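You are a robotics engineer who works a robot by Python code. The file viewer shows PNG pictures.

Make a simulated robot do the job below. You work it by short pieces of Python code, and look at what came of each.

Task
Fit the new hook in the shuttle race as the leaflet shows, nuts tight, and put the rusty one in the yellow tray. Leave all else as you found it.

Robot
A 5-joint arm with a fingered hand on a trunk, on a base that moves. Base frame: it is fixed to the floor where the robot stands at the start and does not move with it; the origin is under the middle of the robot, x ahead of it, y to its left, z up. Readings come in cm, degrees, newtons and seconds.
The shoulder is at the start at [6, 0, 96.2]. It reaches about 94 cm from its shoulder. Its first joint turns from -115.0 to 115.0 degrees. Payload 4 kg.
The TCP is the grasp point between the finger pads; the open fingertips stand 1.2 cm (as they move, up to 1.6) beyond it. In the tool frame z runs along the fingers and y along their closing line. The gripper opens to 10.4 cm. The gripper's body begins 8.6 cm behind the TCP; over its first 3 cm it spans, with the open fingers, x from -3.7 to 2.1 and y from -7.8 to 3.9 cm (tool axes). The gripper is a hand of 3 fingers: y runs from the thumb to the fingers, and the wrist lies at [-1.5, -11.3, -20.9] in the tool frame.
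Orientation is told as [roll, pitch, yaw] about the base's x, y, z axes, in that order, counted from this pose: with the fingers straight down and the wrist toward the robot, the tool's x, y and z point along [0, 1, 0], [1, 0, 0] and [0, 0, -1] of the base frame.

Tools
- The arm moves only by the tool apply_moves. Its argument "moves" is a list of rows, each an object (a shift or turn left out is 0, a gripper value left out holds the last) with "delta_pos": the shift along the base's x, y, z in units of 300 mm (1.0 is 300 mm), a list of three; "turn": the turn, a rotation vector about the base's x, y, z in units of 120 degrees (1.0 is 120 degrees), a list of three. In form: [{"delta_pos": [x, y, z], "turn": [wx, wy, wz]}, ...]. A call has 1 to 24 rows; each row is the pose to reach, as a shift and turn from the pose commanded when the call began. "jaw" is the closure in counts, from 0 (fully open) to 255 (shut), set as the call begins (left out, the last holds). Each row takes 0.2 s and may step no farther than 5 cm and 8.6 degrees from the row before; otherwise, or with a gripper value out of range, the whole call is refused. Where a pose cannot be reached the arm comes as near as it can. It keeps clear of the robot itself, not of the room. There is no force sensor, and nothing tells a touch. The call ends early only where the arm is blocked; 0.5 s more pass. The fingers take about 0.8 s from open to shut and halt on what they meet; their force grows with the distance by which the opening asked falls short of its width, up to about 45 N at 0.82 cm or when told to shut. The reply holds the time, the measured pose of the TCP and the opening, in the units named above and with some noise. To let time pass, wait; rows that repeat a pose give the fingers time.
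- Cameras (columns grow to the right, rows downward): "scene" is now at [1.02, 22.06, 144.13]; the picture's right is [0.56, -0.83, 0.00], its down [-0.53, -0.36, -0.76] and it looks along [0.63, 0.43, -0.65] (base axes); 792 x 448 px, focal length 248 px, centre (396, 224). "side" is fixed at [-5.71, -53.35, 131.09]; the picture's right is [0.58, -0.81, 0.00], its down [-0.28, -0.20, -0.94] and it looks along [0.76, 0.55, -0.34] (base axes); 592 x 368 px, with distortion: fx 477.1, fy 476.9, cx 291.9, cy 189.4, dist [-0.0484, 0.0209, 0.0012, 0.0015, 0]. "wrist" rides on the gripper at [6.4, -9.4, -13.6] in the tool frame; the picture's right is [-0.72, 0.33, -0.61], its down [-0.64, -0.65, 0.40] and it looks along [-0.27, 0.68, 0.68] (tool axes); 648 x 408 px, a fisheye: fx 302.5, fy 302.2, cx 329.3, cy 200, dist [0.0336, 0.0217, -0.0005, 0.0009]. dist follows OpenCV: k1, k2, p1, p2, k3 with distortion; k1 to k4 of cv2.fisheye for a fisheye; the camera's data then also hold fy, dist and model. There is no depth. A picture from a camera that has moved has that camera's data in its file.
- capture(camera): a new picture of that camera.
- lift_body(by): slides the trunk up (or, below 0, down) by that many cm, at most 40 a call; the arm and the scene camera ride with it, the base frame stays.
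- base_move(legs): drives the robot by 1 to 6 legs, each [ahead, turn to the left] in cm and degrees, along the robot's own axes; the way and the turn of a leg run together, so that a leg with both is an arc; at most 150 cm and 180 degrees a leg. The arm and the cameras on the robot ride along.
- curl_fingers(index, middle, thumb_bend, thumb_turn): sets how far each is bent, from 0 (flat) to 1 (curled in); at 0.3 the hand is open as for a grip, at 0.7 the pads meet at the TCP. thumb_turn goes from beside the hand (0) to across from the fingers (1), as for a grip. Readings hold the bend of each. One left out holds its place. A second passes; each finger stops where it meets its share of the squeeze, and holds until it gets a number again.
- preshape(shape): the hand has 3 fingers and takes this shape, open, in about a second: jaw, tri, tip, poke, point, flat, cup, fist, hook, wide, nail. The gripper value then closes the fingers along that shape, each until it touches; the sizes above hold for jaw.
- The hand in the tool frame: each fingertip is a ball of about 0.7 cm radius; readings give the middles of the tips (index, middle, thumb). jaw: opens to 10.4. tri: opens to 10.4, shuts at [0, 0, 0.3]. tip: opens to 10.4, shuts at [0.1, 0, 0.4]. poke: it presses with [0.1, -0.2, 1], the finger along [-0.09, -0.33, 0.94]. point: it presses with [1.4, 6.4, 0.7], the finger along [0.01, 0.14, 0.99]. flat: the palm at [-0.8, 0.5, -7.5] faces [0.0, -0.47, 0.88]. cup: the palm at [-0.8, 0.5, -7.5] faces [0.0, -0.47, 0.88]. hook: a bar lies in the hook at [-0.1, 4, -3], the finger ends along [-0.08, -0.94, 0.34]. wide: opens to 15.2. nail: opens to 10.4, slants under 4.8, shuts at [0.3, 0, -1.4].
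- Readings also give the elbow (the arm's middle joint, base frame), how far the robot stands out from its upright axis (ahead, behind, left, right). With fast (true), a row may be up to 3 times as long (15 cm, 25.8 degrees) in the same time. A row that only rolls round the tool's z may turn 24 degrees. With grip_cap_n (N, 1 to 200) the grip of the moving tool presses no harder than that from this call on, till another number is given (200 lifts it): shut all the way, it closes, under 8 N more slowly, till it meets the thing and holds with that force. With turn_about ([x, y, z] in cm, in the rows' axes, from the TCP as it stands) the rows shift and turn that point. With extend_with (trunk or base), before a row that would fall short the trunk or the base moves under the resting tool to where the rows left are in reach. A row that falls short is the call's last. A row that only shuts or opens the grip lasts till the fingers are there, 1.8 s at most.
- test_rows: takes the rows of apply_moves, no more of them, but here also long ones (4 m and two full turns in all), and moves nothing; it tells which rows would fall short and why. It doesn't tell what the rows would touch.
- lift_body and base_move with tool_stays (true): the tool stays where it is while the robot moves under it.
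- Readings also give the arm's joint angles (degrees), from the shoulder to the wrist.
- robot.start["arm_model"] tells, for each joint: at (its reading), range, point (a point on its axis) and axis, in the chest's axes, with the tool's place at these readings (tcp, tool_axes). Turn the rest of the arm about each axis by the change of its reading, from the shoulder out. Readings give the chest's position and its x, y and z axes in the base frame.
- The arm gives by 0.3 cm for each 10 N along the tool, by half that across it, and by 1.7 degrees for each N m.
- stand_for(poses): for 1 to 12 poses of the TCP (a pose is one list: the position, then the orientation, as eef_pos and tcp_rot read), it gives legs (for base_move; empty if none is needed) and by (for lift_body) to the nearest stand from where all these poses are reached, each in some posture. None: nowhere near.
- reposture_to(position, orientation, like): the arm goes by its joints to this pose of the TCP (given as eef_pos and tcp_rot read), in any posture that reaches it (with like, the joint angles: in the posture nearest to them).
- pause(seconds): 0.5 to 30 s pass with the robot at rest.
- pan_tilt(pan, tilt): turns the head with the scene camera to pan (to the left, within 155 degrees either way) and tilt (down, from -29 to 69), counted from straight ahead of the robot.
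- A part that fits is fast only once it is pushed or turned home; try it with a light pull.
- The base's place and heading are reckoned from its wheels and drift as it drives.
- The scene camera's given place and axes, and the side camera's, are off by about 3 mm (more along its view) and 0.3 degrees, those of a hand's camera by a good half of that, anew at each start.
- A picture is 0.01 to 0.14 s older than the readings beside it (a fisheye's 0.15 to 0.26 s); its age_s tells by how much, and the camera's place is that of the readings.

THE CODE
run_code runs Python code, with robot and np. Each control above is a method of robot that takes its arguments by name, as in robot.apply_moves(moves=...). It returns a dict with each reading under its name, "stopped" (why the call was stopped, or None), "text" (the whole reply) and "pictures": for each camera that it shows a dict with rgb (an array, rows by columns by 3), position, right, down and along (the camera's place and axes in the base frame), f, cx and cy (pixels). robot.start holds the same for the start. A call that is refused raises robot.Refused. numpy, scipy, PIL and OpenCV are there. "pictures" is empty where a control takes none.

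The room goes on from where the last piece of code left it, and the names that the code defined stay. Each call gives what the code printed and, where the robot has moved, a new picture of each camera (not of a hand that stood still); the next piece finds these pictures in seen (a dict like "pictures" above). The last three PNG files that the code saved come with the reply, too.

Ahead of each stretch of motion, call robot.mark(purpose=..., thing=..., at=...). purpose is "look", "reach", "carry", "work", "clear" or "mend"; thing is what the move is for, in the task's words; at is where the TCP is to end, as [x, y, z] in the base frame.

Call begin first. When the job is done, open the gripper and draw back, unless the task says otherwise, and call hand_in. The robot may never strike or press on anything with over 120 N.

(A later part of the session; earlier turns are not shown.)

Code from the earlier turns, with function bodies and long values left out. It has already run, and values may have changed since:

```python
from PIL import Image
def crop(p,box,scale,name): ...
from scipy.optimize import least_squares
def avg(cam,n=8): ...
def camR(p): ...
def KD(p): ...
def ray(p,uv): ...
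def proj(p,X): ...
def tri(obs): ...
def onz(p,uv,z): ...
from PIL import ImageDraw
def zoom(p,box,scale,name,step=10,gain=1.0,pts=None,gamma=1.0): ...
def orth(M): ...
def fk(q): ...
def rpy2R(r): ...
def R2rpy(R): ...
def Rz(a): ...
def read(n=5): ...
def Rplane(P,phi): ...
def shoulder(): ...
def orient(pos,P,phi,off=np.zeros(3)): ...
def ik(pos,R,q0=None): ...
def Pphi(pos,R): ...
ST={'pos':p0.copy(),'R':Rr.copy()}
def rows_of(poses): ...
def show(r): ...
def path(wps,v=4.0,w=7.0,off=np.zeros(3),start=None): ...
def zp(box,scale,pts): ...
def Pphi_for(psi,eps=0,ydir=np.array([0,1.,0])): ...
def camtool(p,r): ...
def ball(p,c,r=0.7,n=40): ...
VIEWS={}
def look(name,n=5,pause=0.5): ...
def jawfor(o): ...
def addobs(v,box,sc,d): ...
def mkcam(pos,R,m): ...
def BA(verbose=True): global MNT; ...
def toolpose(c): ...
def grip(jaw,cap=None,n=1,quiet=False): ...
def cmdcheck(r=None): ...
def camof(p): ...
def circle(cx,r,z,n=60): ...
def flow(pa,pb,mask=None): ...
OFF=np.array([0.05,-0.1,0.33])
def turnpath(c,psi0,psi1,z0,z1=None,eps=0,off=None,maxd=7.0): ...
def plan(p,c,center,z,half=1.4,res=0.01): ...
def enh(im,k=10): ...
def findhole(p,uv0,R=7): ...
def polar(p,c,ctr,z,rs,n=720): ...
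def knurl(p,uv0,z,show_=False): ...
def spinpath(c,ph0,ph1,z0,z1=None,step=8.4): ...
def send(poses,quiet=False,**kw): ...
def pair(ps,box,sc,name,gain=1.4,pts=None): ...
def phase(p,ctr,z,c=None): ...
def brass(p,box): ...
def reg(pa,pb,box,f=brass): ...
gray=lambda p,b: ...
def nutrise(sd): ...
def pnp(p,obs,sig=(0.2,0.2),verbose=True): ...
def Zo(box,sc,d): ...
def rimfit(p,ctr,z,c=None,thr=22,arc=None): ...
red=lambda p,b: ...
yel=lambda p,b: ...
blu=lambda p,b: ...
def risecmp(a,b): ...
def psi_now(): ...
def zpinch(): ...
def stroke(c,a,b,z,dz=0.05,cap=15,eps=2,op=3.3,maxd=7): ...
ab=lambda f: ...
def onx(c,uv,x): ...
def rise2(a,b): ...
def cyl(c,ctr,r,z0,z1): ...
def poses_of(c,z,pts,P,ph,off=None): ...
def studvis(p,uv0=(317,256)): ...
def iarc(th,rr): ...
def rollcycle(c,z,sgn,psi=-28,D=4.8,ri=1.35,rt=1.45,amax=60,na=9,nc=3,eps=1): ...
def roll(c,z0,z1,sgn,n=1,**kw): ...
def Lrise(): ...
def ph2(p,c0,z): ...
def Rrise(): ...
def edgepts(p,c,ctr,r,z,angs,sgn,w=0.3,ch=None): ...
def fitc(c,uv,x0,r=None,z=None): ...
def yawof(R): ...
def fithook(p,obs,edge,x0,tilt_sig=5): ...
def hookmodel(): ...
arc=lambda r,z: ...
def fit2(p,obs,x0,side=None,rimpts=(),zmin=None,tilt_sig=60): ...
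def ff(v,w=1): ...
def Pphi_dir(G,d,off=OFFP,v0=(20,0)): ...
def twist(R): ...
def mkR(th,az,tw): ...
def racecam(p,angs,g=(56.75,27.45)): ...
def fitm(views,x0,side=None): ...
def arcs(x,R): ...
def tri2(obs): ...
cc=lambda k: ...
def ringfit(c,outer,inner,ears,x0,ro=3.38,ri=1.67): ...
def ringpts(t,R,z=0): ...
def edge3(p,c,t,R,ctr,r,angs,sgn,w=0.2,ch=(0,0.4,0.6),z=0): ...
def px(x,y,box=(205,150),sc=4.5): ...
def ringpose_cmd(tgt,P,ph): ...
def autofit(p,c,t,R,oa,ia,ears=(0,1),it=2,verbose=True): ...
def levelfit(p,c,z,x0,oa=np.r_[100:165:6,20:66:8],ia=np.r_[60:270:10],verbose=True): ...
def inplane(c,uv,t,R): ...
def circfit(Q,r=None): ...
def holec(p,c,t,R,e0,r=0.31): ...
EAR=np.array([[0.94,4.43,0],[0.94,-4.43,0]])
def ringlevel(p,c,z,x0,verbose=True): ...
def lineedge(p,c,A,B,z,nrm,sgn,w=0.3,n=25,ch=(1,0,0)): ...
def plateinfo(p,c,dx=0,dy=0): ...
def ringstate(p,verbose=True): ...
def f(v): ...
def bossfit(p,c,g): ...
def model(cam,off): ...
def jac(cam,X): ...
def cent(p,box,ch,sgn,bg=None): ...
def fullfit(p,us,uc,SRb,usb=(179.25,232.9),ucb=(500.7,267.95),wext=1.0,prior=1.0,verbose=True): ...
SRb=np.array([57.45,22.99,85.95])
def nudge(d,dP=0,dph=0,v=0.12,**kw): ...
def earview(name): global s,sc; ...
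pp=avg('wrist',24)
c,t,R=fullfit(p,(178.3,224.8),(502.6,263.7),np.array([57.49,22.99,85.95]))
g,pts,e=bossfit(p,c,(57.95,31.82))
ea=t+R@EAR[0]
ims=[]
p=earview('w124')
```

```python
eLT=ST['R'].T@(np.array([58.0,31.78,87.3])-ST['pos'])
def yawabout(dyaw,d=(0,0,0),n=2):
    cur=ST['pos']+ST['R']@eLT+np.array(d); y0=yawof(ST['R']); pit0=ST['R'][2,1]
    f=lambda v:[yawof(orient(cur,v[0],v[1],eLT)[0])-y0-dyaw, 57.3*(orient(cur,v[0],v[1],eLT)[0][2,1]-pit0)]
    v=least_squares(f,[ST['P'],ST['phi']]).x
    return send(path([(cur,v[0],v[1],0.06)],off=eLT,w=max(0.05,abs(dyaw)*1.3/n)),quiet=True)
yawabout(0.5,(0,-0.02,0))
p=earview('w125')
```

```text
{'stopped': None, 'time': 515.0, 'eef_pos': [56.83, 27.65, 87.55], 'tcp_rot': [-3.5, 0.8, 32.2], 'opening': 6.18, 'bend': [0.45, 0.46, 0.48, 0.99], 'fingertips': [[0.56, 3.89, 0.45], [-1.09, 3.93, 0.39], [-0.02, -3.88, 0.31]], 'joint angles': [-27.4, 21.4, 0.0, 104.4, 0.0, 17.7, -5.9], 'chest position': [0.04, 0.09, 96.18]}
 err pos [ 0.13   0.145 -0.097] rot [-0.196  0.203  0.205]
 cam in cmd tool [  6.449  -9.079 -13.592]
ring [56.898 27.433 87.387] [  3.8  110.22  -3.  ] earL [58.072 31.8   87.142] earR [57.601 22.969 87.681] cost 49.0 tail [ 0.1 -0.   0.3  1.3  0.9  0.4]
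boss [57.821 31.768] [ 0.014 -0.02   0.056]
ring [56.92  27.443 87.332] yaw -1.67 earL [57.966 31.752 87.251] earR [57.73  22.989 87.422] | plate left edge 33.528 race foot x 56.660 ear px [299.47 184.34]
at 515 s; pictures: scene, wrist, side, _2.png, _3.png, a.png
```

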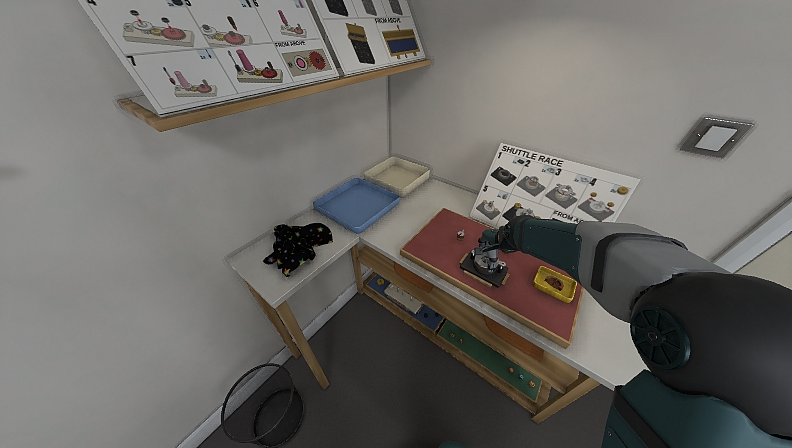

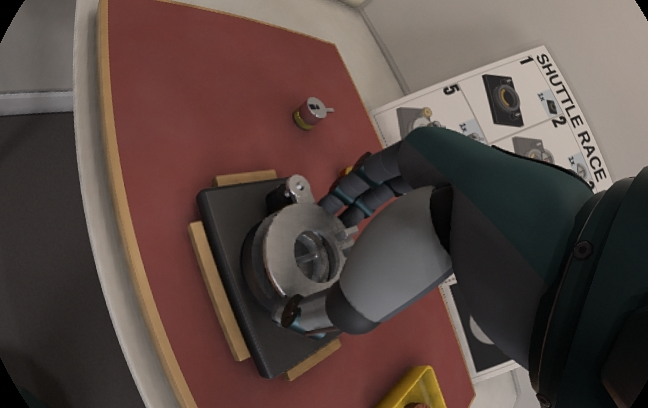

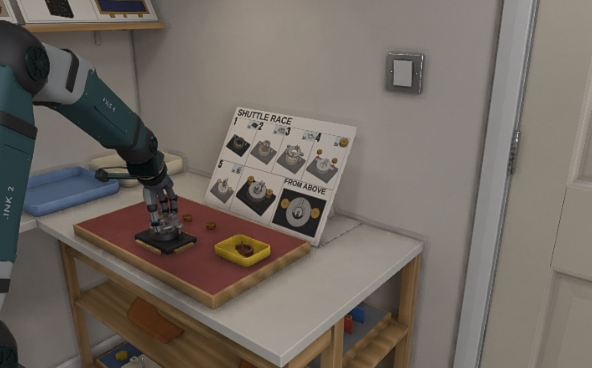

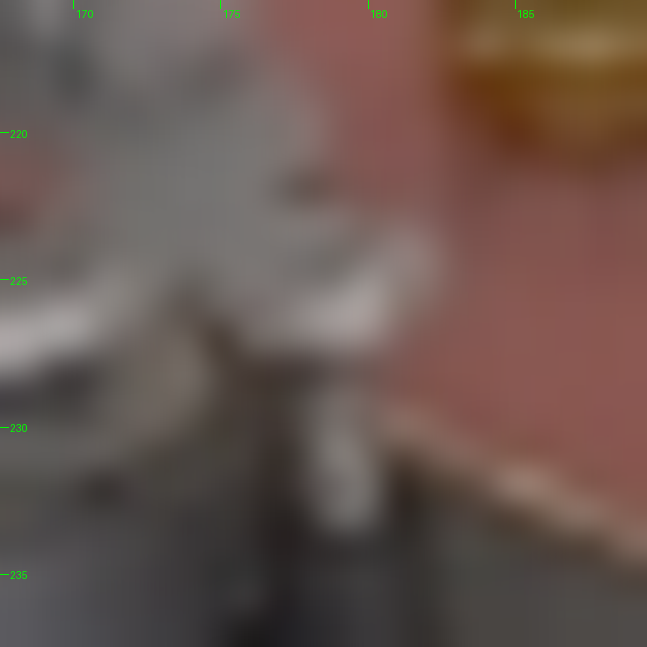

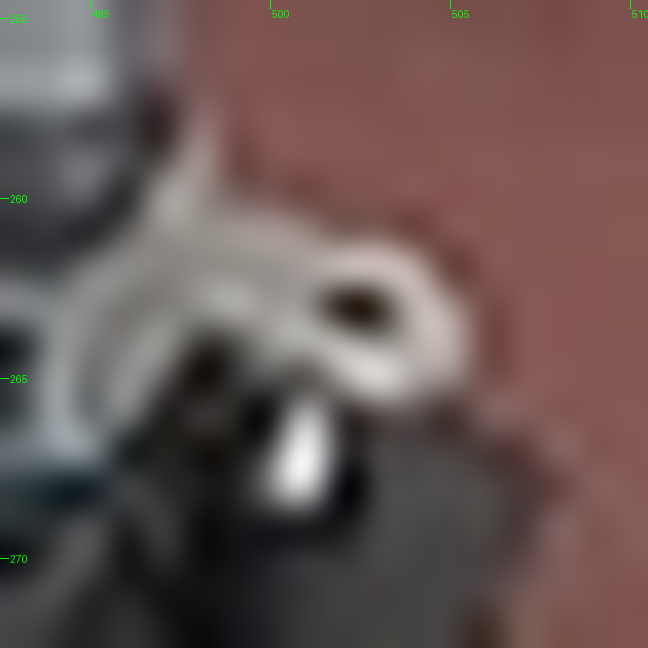

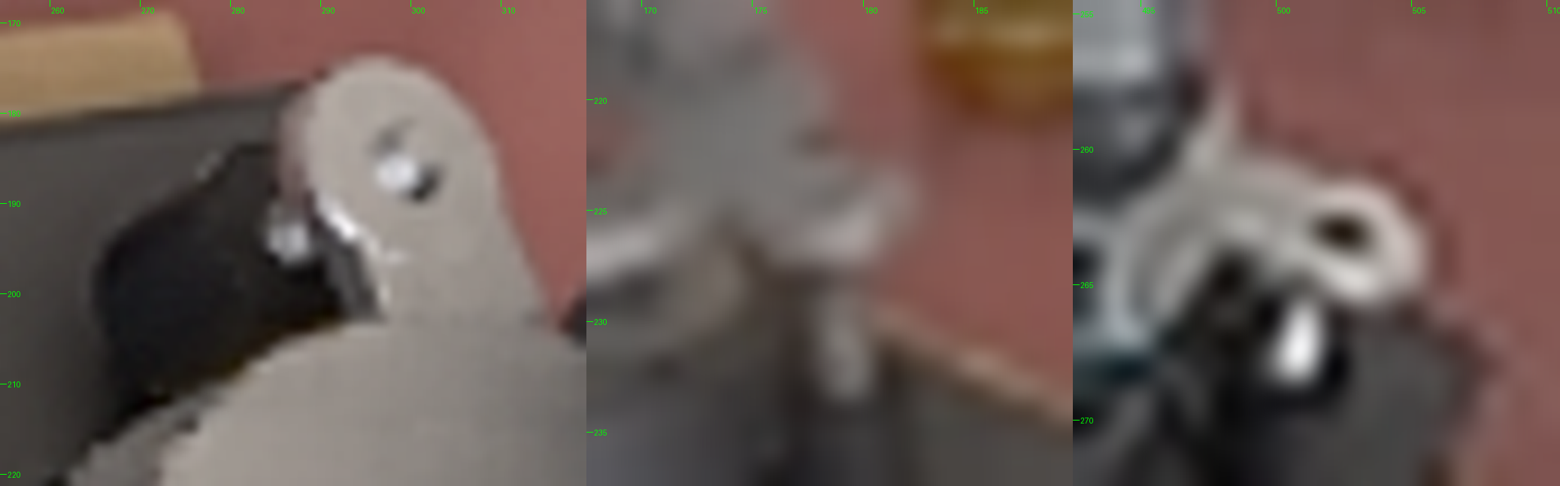

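```python
yawabout(-0.45,(-0.02,0,-0.2),n=3)
p=earview('w126')
```

```text
{'stopped': None, 'time': 516.5, 'eef_pos': [56.73, 27.69, 87.45], 'tcp_rot': [-3.1, 0.7, 31.5], 'opening': 6.28, 'bend': [0.45, 0.45, 0.47, 1.0], 'fingertips': [[0.56, 3.89, 0.45], [-1.09, 3.93, 0.39], [-0.02, -3.88, 0.31]], 'joint angles': [-27.4, 21.5, 0.0, 104.7, 0.0, 17.4, -5.2], 'chest position': [0.04, 0.1, 96.18]}
 err pos [0.082 0.176 0.02 ] rot [-0.086  0.154 -0.045]
 cam in cmd tool [  6.378  -9.181 -13.602]
ring [56.779 27.446 87.359] [ 2.26 89.85 -4.03] earL [58.028 31.796 87.187] earR [57.405 22.965 87.535] cost 49.4 tail [0.2 0.8 0.7 1.4 2.1 0.9]
boss [57.943 31.791] [ 0.002 -0.009  0.048]
ring [56.883 27.435 87.231] yaw -2.79 earL [58.033 31.797 87.167] earR [57.606 22.965 87.296] | plate left edge 33.554 race foot x 56.737 ear px [300.43 184.57]
at 517 s; pictures: scene, wrist, side, _2.png, _3.png, a.png
```

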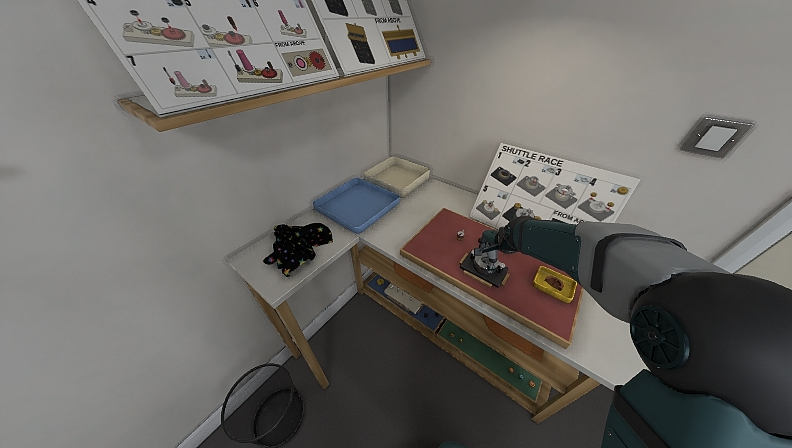

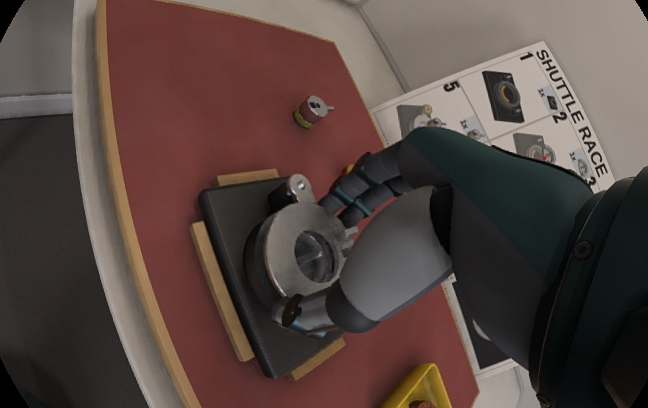

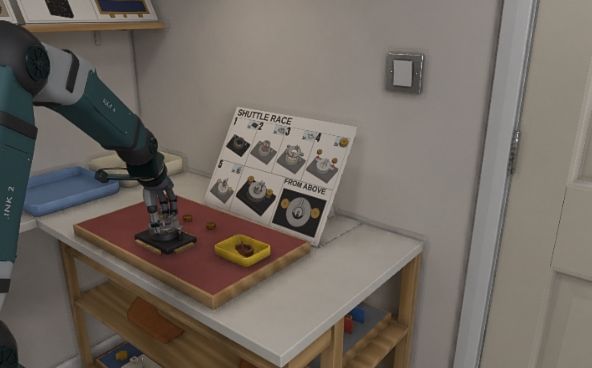

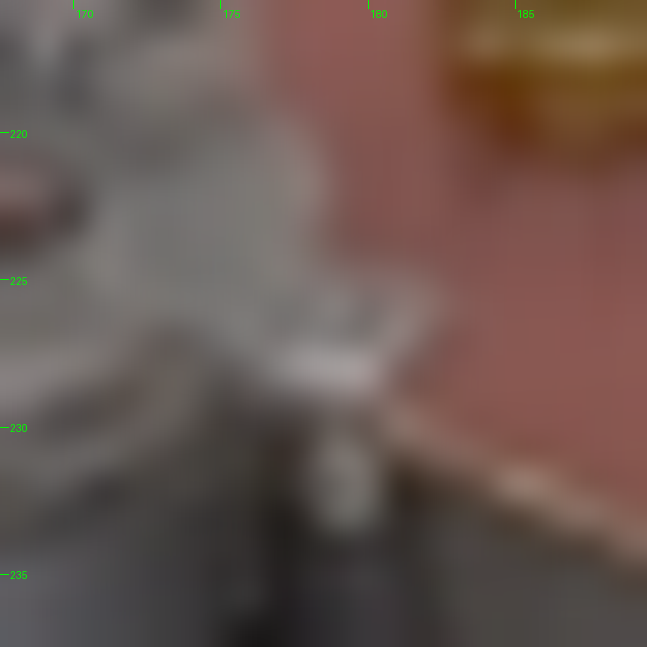

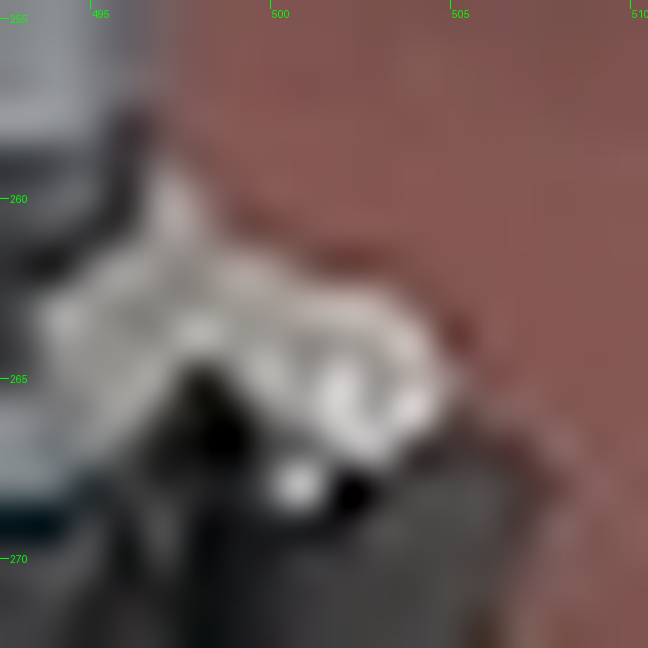

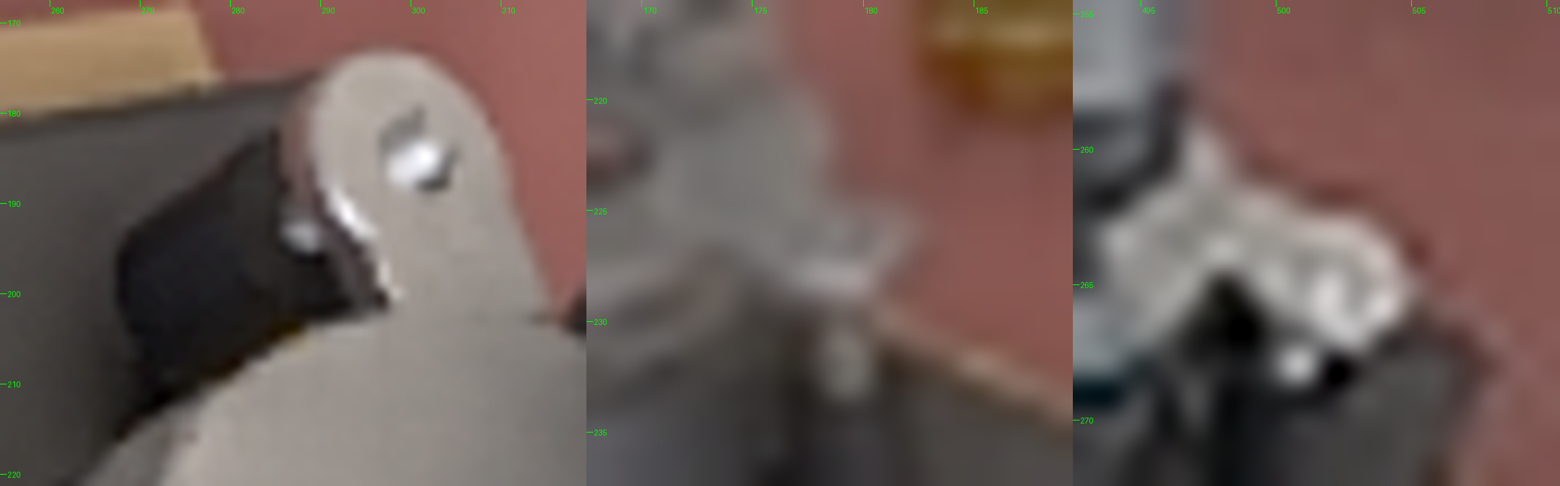

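```python
robot.mark(purpose='work',thing='cover ring',at=[56.7,27.6,86.4])
nudge([0,-0.03,-0.6],dph=0.3,v=0.15)
p=earview('w127')
```

```text
{'stopped': None, 'time': 518.3, 'eef_pos': [56.75, 27.64, 86.88], 'tcp_rot': [-3.1, 0.7, 31.5], 'opening': 6.25, 'bend': [0.45, 0.45, 0.46, 1.0], 'fingertips': [[0.56, 3.89, 0.45], [-1.01, 3.83, 0.5], [-0.02, -3.88, 0.31]], 'joint angles': [-27.4, 22.0, 0.0, 104.9, 0.0, 16.7, -5.2], 'chest position': [0.04, 0.09, 96.18]}
 err pos [0.101 0.156 0.049] rot [-0.245  0.072  0.241]
 cam in cmd tool [  6.373  -9.12  -13.652]
ring [56.855 27.4   86.724] [  5.32 -55.34  -3.56] earL [58.075 31.753 86.993] earR [57.508 22.934 86.347] cost 63.0 tail [ 1.1  1.2  1.3  1.9  1.  -0.1]
boss [57.909 31.747] [ 0.014 -0.024  0.056]
ring [56.981 27.358 86.661] yaw -5.58 earL [58.4   31.844 86.606] earR [57.486 22.858 86.714] | plate left edge 33.520 race foot x 56.686 ear px [304.32 185.18]
at 518 s; pictures: scene, wrist, side, _2.png, _3.png, a.png
```

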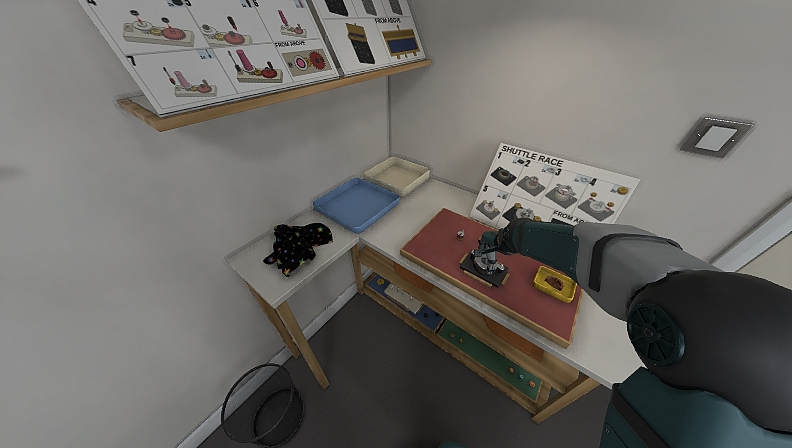

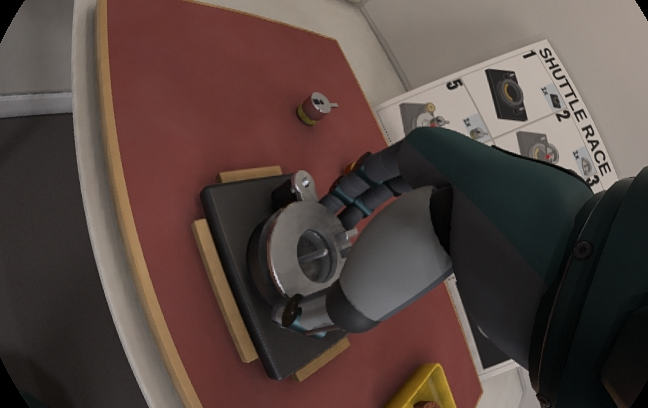

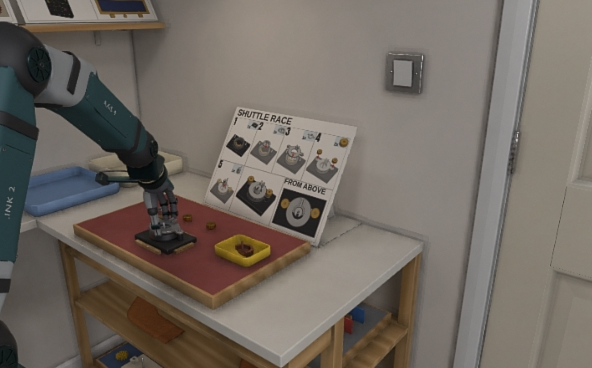

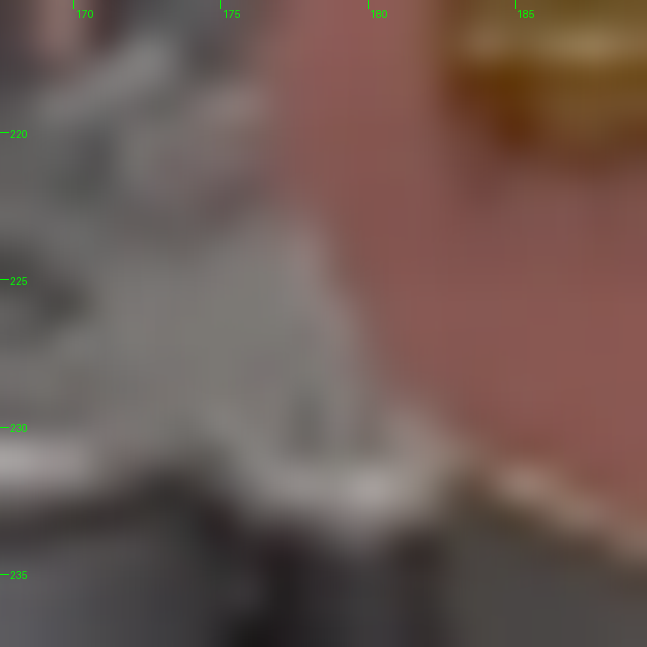

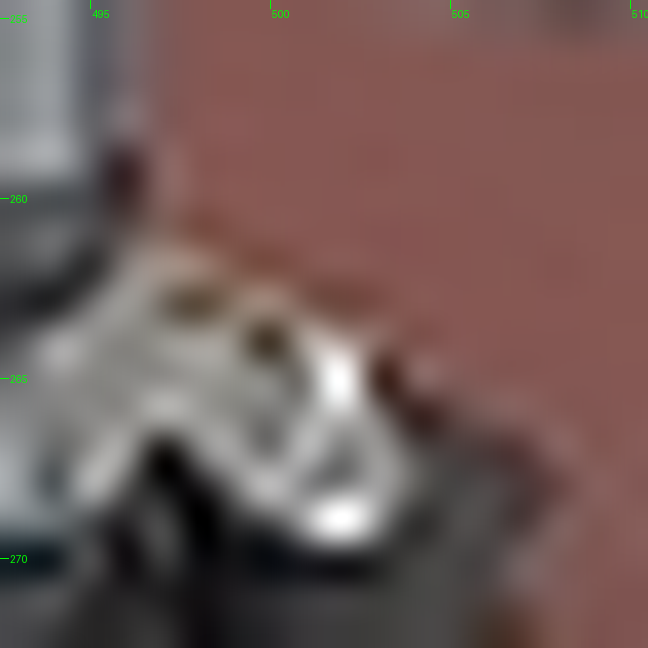

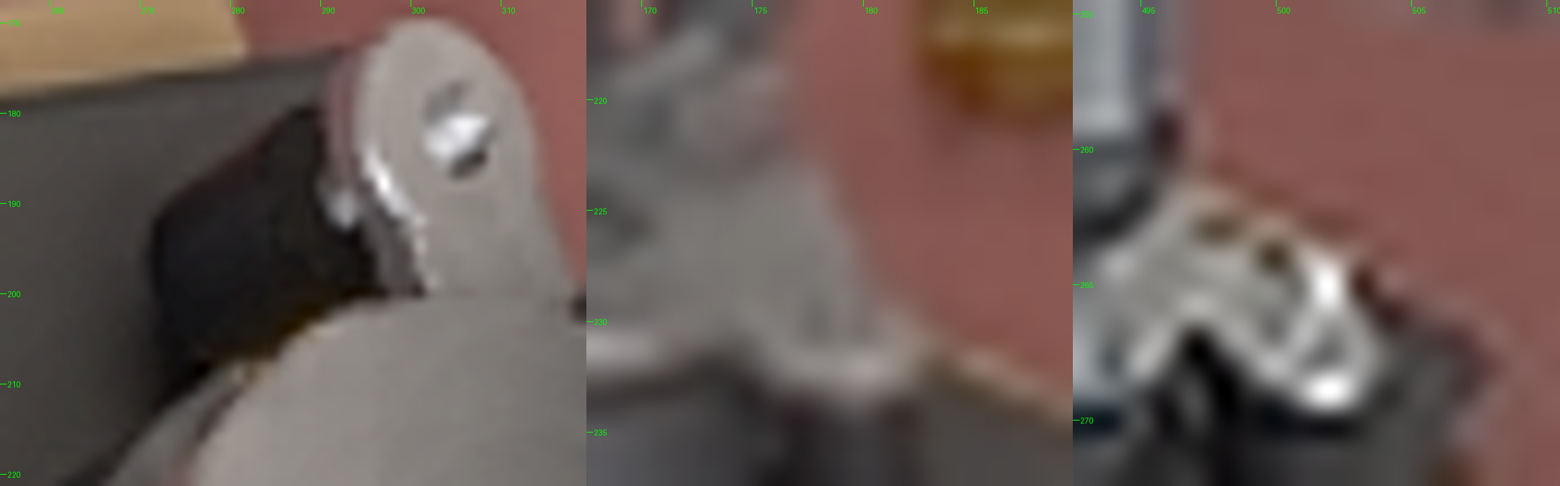

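```python
nudge([-0.02,-0.05,-0.38],dph=-0.2,v=0.12,grip_cap_n=5)
p=look('w128',6,0.3); c,t,R=fullfit(p,None,None,SRb)
r=grip(jawfor(7.6),10,n=3)
p=earview('w129')
```

```text
Traceback (most recent call last):
  File "code194", line 2, in <module>
    p=look('w128',6,0.3); c,t,R=fullfit(p,None,None,SRb)
  File "code15", line 4, in look
    if pause: r=robot.pause(seconds=pause)
                ~~~~~~~~~~~^^^^^^^^^^^^^^^
Refused: 0.3 is not a number from 0.5 to 30
at 520 s; pictures: scene, wrist, side
```

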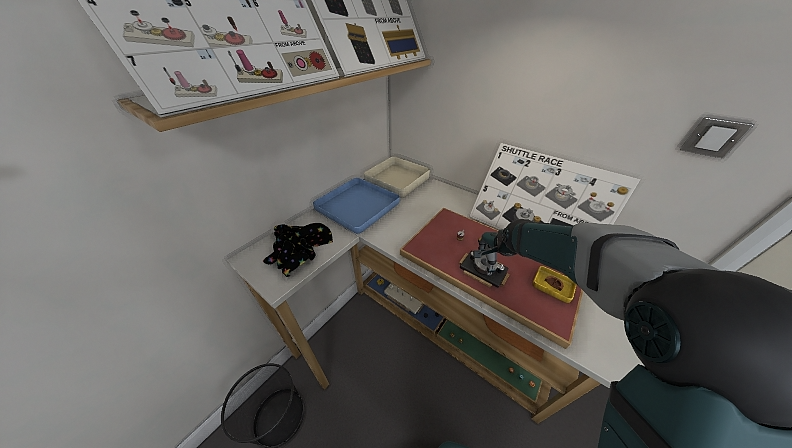

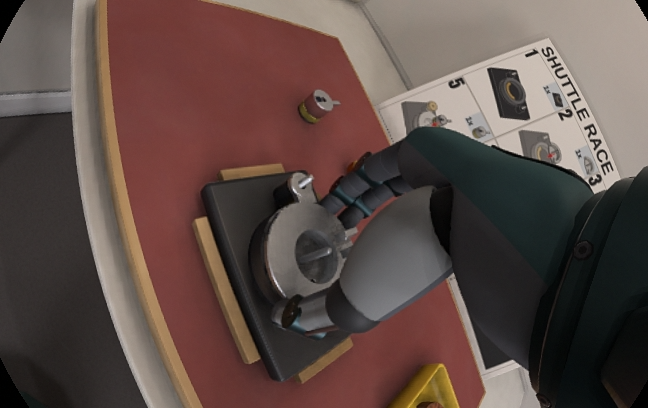

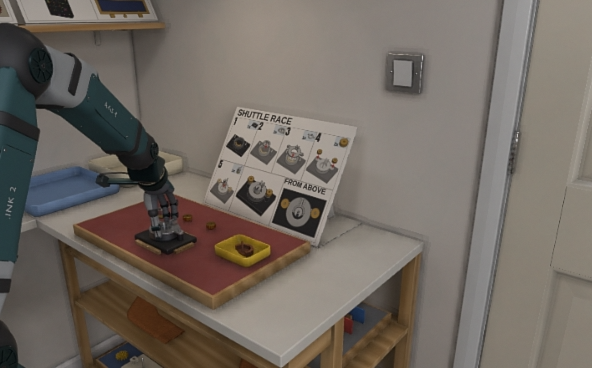

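```python
robot.mark(purpose='clear',thing='cover ring',at=[56.7,27.5,86.5])
r=grip(jawfor(7.7),10,n=3)
p=earview('w129')
pair([VIEWS['w73'],p],(240,160,365,310),5.5,'b.png',gain=1.4)
```

```text
{'stopped': None, 'time': 520.9, 'eef_pos': [56.79, 27.71, 86.48], 'tcp_rot': [-3.1, 0.7, 31.5], 'opening': 8.02, 'bend': [0.4, 0.4, 0.39, 0.99], 'fingertips': [[0.58, 4.55, 0.4], [-1.13, 4.58, 0.46], [0.09, -4.69, 0.32]], 'joint angles': [-27.3, 22.4, 0.0, 105.0, 0.0, 16.2, -5.3], 'chest position': [0.02, 0.07, 96.18]}
 err pos [0.162 0.276 0.03 ] rot [-0.139  0.127  0.103]
{'stopped': None, 'time': 521.4, 'eef_pos': [56.79, 27.71, 86.47], 'tcp_rot': [-3.1, 0.7, 31.5], 'opening': 8.02, 'bend': [0.4, 0.4, 0.39, 0.99], 'fingertips': [[0.58, 4.55, 0.4], [-1.13, 4.58, 0.46], [0.09, -4.69, 0.32]], 'joint angles': [-27.3, 22.4, 0.0, 105.0, 0.0, 16.2, -5.3], 'chest position': [0.02, 0.07, 96.18]}
 err pos [0.162 0.276 0.02 ] rot [-0.139  0.127  0.103]
 cam in cmd tool [  6.504  -9.115 -13.623]
ring [56.723 27.376 86.244] [ 0.67 96.19 -3.24] earL [57.912 31.746 86.195] earR [57.411 22.901 86.297] cost 61.8 tail [ 0.5  1.2  2.4  2.8 -0.1 -0.2]
boss [57.878 31.758] [ 0.05  -0.068  0.067]
ring [56.727 27.376 86.251] yaw -3.22 earL [57.917 31.756 86.19 ] earR [57.416 22.901 86.312] | plate left edge 33.477 race foot x 56.616 ear px [299.04 184.68]
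at 521 s; pictures: scene, wrist, side, a.png, _t.png, b.png
```

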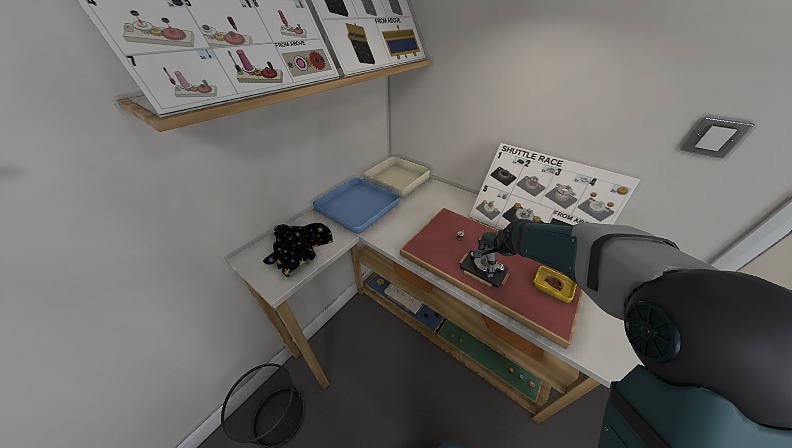

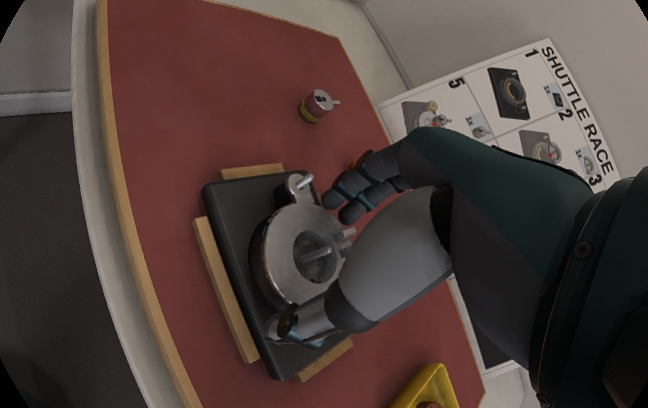

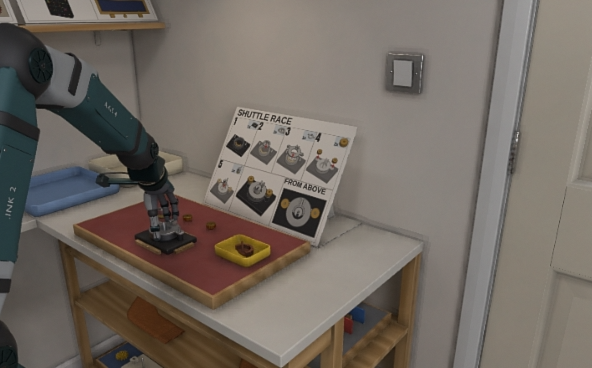

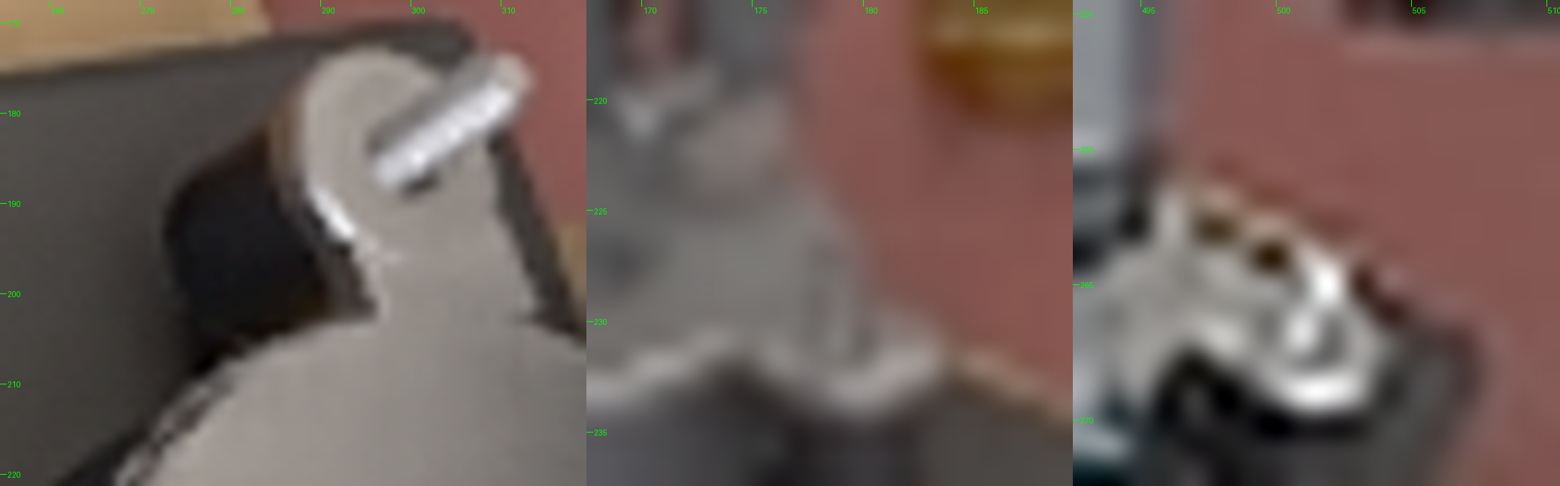

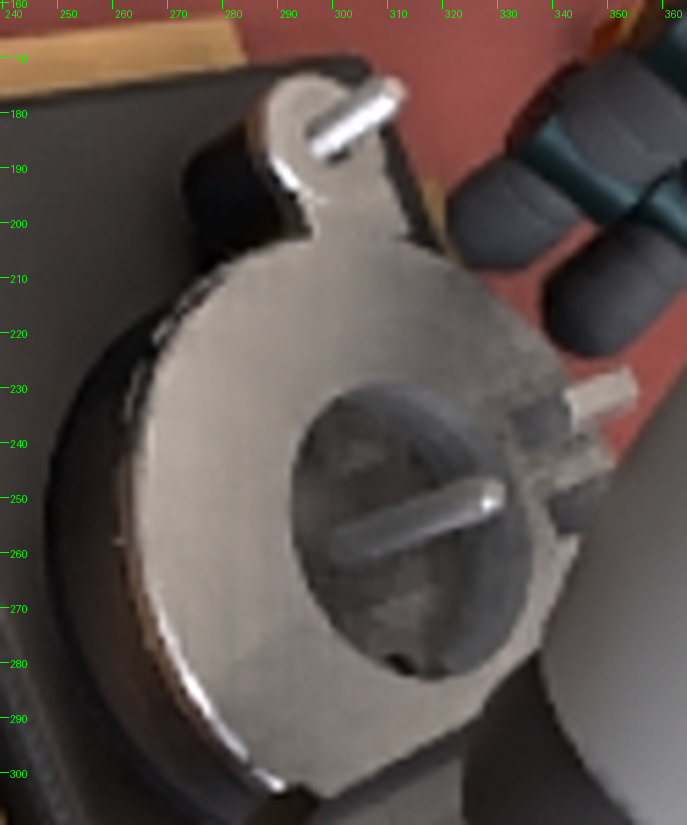

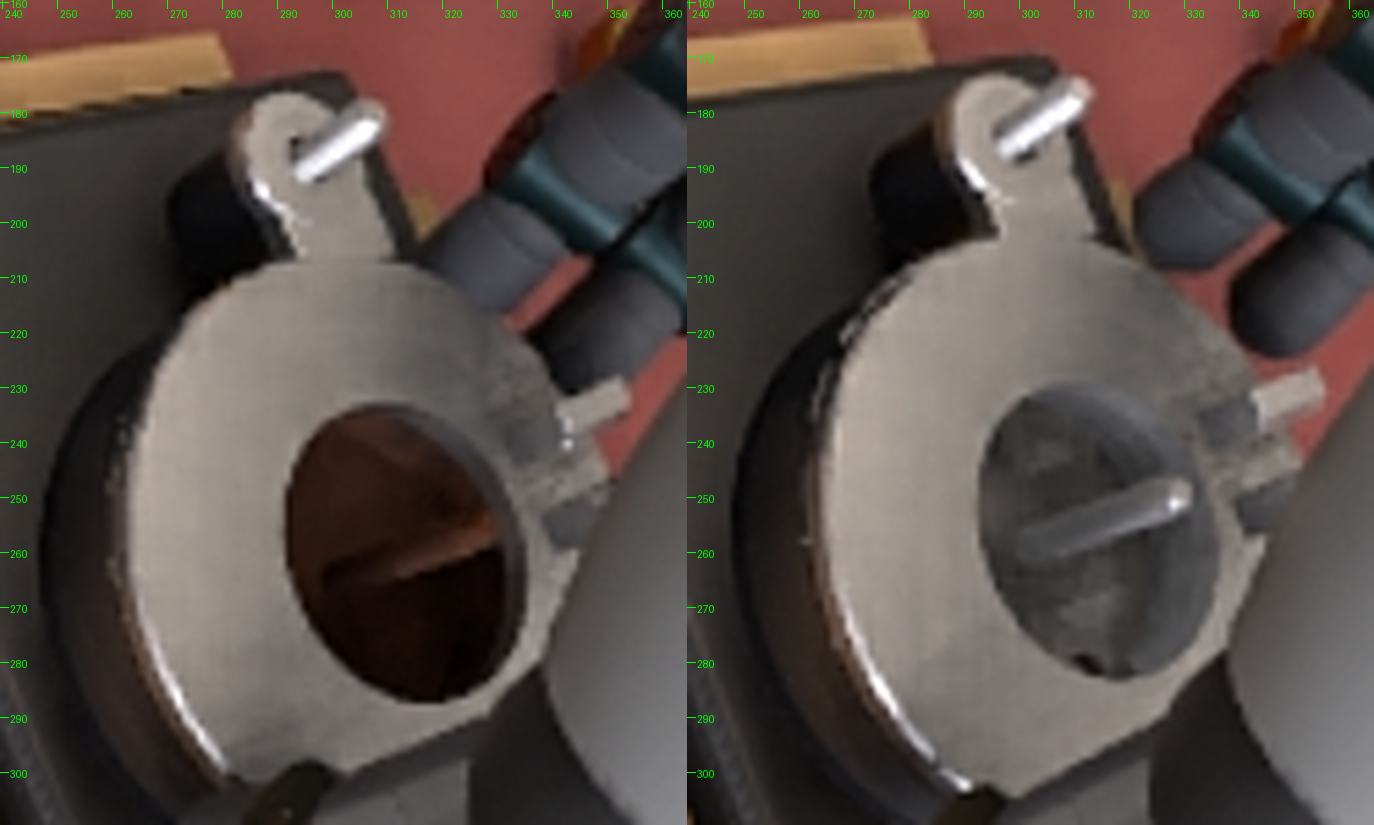

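```python
for k,p in VIEWS.items():
    if k[0]=='w' and k[1:].isdigit() and 14<=int(k[1:])<=72 and 'cmd' in p:
        pos,R=p['cmd']; P,ph,az=Pphi(pos,R); y=Rz(-az)@R[:,1]
        print(k,p['r']['time'],(pos+R@OFF).round(2),'psi %.0f eps %.1f'%(np.degrees(np.arctan2(y[1],y[0])),-np.degrees(np.arcsin(y[2]))),p['r']['opening'])
```

```text
w14 30.6 [66.49 38.69 83.2 ] psi 20 eps 0.0 1.49
w15 34.4 [65.49 37.69 88.8 ] psi 20 eps 0.0 3.58
w16 38.7 [58.18 31.87 88.8 ] psi -32 eps 2.0 3.42
w17 40.1 [58.   31.83 87.15] psi -32 eps 2.0 3.42
w18 42.3 [58.   31.83 87.15] psi -32 eps 2.0 2.03
w19 46.0 [58.   31.83 87.22] psi 18 eps 2.0 2.03
w20 50.2 [58.   31.83 87.15] psi -32 eps 2.0 3.29
w21 56.2 [61.38 35.13 92.8 ] psi -165 eps 37.0 9.66
w22 59.8 [61.38 35.26 91.57] psi -165 eps 37.0 9.56
w23 63.1 [59.87 36.3  91.57] psi -143 eps 37.0 9.64
w24 76.0 [62.7  32.43 93.32] psi 157 eps 37.0 9.64
w25 90.7 [57.95 31.92 89.5 ] psi -32 eps 2.0 3.19
w26 92.1 [57.95 31.92 87.15] psi -32 eps 2.0 3.19
w27 93.7 [57.95 31.92 87.15] psi -32 eps 2.0 1.92
w28 95.1 [57.95 31.92 87.55] psi -32 eps 2.0 1.78
w29 100.7 [57.9  31.9  87.25] psi 18 eps 2.0 1.85
w30 117.0 [57.9  31.9  87.28] psi 18 eps 2.0 1.84
w31 121.3 [57.9 31.9 93.5] psi -0 eps 12.0 2.72
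w32 125.3 [57.93 31.88 87.25] psi -38 eps 4.0 3.36
w33 131.0 [57.93 31.88 87.35] psi 32 eps 4.0 1.91
w34 140.3 [57.9  31.85 87.24] psi 32 eps 3.0 1.84
w35 149.6 [57.9  31.85 87.26] psi 32 eps 3.0 1.72
w36 153.1 [57.9  31.87 87.26] psi -10 eps 1.0 3.25
w37 160.2 [57.87 31.85 87.33] psi -10 eps 1.0 3.25
w38 162.8 [57.88 31.82 87.2 ] psi -10 eps 0.0 1.9
w39 164.2 [57.88 31.82 87.55] psi -10 eps 0.0 1.79
w40 172.3 [57.88 31.84 87.35] psi 32 eps 3.0 1.69
w41 181.8 [57.88 31.84 87.37] psi 32 eps 3.0 1.89
w42 191.2 [57.88 31.84 87.4 ] psi 32 eps 3.0 1.8
w43 200.6 [57.88 31.84 87.42] psi 32 eps 3.0 1.88
w44 204.6 [57.88 31.84 87.3 ] psi -28 eps 1.0 3.3
w45 206.5 [56.74 31.6  87.3 ] psi -28 eps 1.0 3.21
w46 207.7 [56.76 31.74 87.3 ] psi -28 eps 1.0 3.21
w47 223.4 [57.88 31.84 87.38] psi -28 eps 1.0 3.24
w48 235.6 [57.93 31.82 87.42] psi -28 eps 1.0 2.99
w49 238.8 [57.99 31.83 87.5 ] psi -0 eps -0.0 1.78
w50 240.2 [57.99 31.83 87.9 ] psi -0 eps -0.0 1.7
w51 242.4 [57.99 31.83 89.8 ] psi -0 eps -0.0 2.02
w52 245.8 [68.   32.   83.95] psi -0 eps -0.0 1.89
w53 249.0 [68.  32.  86.5] psi -0 eps -0.0 3.38
w54 252.2 [57.52 23.1  88.6 ] psi -35 eps 1.0 3.38
w55 253.6 [57.45 23.08 87.17] psi -35 eps 1.0 3.38
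w56 258.9 [57.45 23.08 87.22] psi 22 eps 1.0 1.27
w57 262.5 [57.45 23.08 87.25] psi -24 eps 1.0 3.1
w58 265.2 [57.46 22.95 87.03] psi -30 eps 0.0 1.5
w59 267.2 [57.46 22.95 87.03] psi -9 eps 0.0 1.5
w60 269.9 [57.46 22.95 87.22] psi -24 eps 1.0 3.45
w61 282.1 [57.43 23.02 87.26] psi -24 eps 0.0 3.18
w62 310.5 [57.43 23.05 87.42] psi -24 eps 0.0 3.05
w63 313.5 [57.37 23.05 87.35] psi 0 eps -0.0 2.0
w64 314.7 [57.37 23.05 87.72] psi 0 eps -0.0 1.95
w65 334.2 [57.4  23.04 87.33] psi -24 eps 0.0 2.98
w66 337.2 [57.44 23.   87.48] psi -0 eps -0.0 1.83
w67 338.4 [57.44 23.   87.9 ] psi -0 eps -0.0 1.79
w68 352.9 [57.42 23.03 87.38] psi -24 eps 0.0 3.09
w69 357.2 [57.42 22.99 87.9 ] psi 0 eps -0.0 1.95
w70 361.7 [68.   24.   83.85] psi -19 eps 0.0 1.78
w71 365.0 [67.  24.5 90.5] psi -8 eps 0.4 3.34
w72 367.8 [56.69 27.67 87.96] psi 3 eps 0.1 8.01
at 521 s; pictures: none, as the robot has not moved
```

```python
def grid(keys,box,sc,name,cols=3,gain=1.3,ptsf=None):
    ims=[]
    for k in keys:
        p=VIEWS[k]; zoom(p,box,sc,'/tmp/_t.png',gain=gain,pts=None if ptsf is None else ptsf(p)); im=Image.open('/tmp/_t.png'); ImageDraw.Draw(im).text((40,30),k,fill=(255,255,0)); ims.append(np.array(im))
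    while len(ims)%cols: ims.append(ims[0]*0)
    Image.fromarray(np.vstack([np.hstack(ims[i:i+cols]) for i in range(0,len(ims),cols)])).save(name)
grid(['w17','w48','w49','w50','w51','w52'],(270,215,350,295),6,'a.png')
grid(['w55','w68','w66','w67','w69','w70'],(270,215,350,295),6,'b.png')
for k in['w17','w49','w50','w51','w52','w69','w70']: print(k,VIEWS[k]['r']['fingertips'],VIEWS[k]['r']['eef_pos'],VIEWS[k]['cmd'][0])
```

```text
w17 [[0.03, 2.4, 0.37], [-0.85, -0.4, -4.69], [-0.01, -2.59, 0.33]] [58.21, 31.78, 87.4] [58.095 31.627 87.418]
w49 [[0.0, 1.46, 0.37], [-0.89, -0.38, -5.68], [0.0, -1.85, 0.18]] [58.23, 32.02, 87.74] [58.102 31.837 87.83 ]
w50 [[0.05, 1.56, 0.36], [-0.83, -0.13, -5.87], [0.16, -1.79, 0.38]] [58.32, 32.03, 88.24] [58.102 31.837 88.23 ]
w51 [[0.16, 1.55, 0.41], [-0.83, -0.13, -5.87], [-0.02, -1.81, 0.33]] [58.15, 31.86, 90.13] [58.102 31.837 90.13 ]
w52 [[0.16, 1.55, 0.41], [-0.83, -0.13, -5.87], [0.11, -1.79, 0.26]] [68.41, 32.12, 84.18] [68.112 31.999 84.28 ]
w69 [[0.08, 1.61, 0.41], [-0.88, -0.29, -5.92], [0.08, -1.7, 0.3]] [57.55, 23.04, 88.17] [57.532 22.982 88.23 ]
w70 [[0.04, 1.51, 0.39], [-0.9, -0.24, -5.93], [0.08, -1.7, 0.3]] [68.15, 23.96, 84.26] [68.099 23.865 84.156]
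at 521 s; pictures: a.png, _t.png, b.png
```

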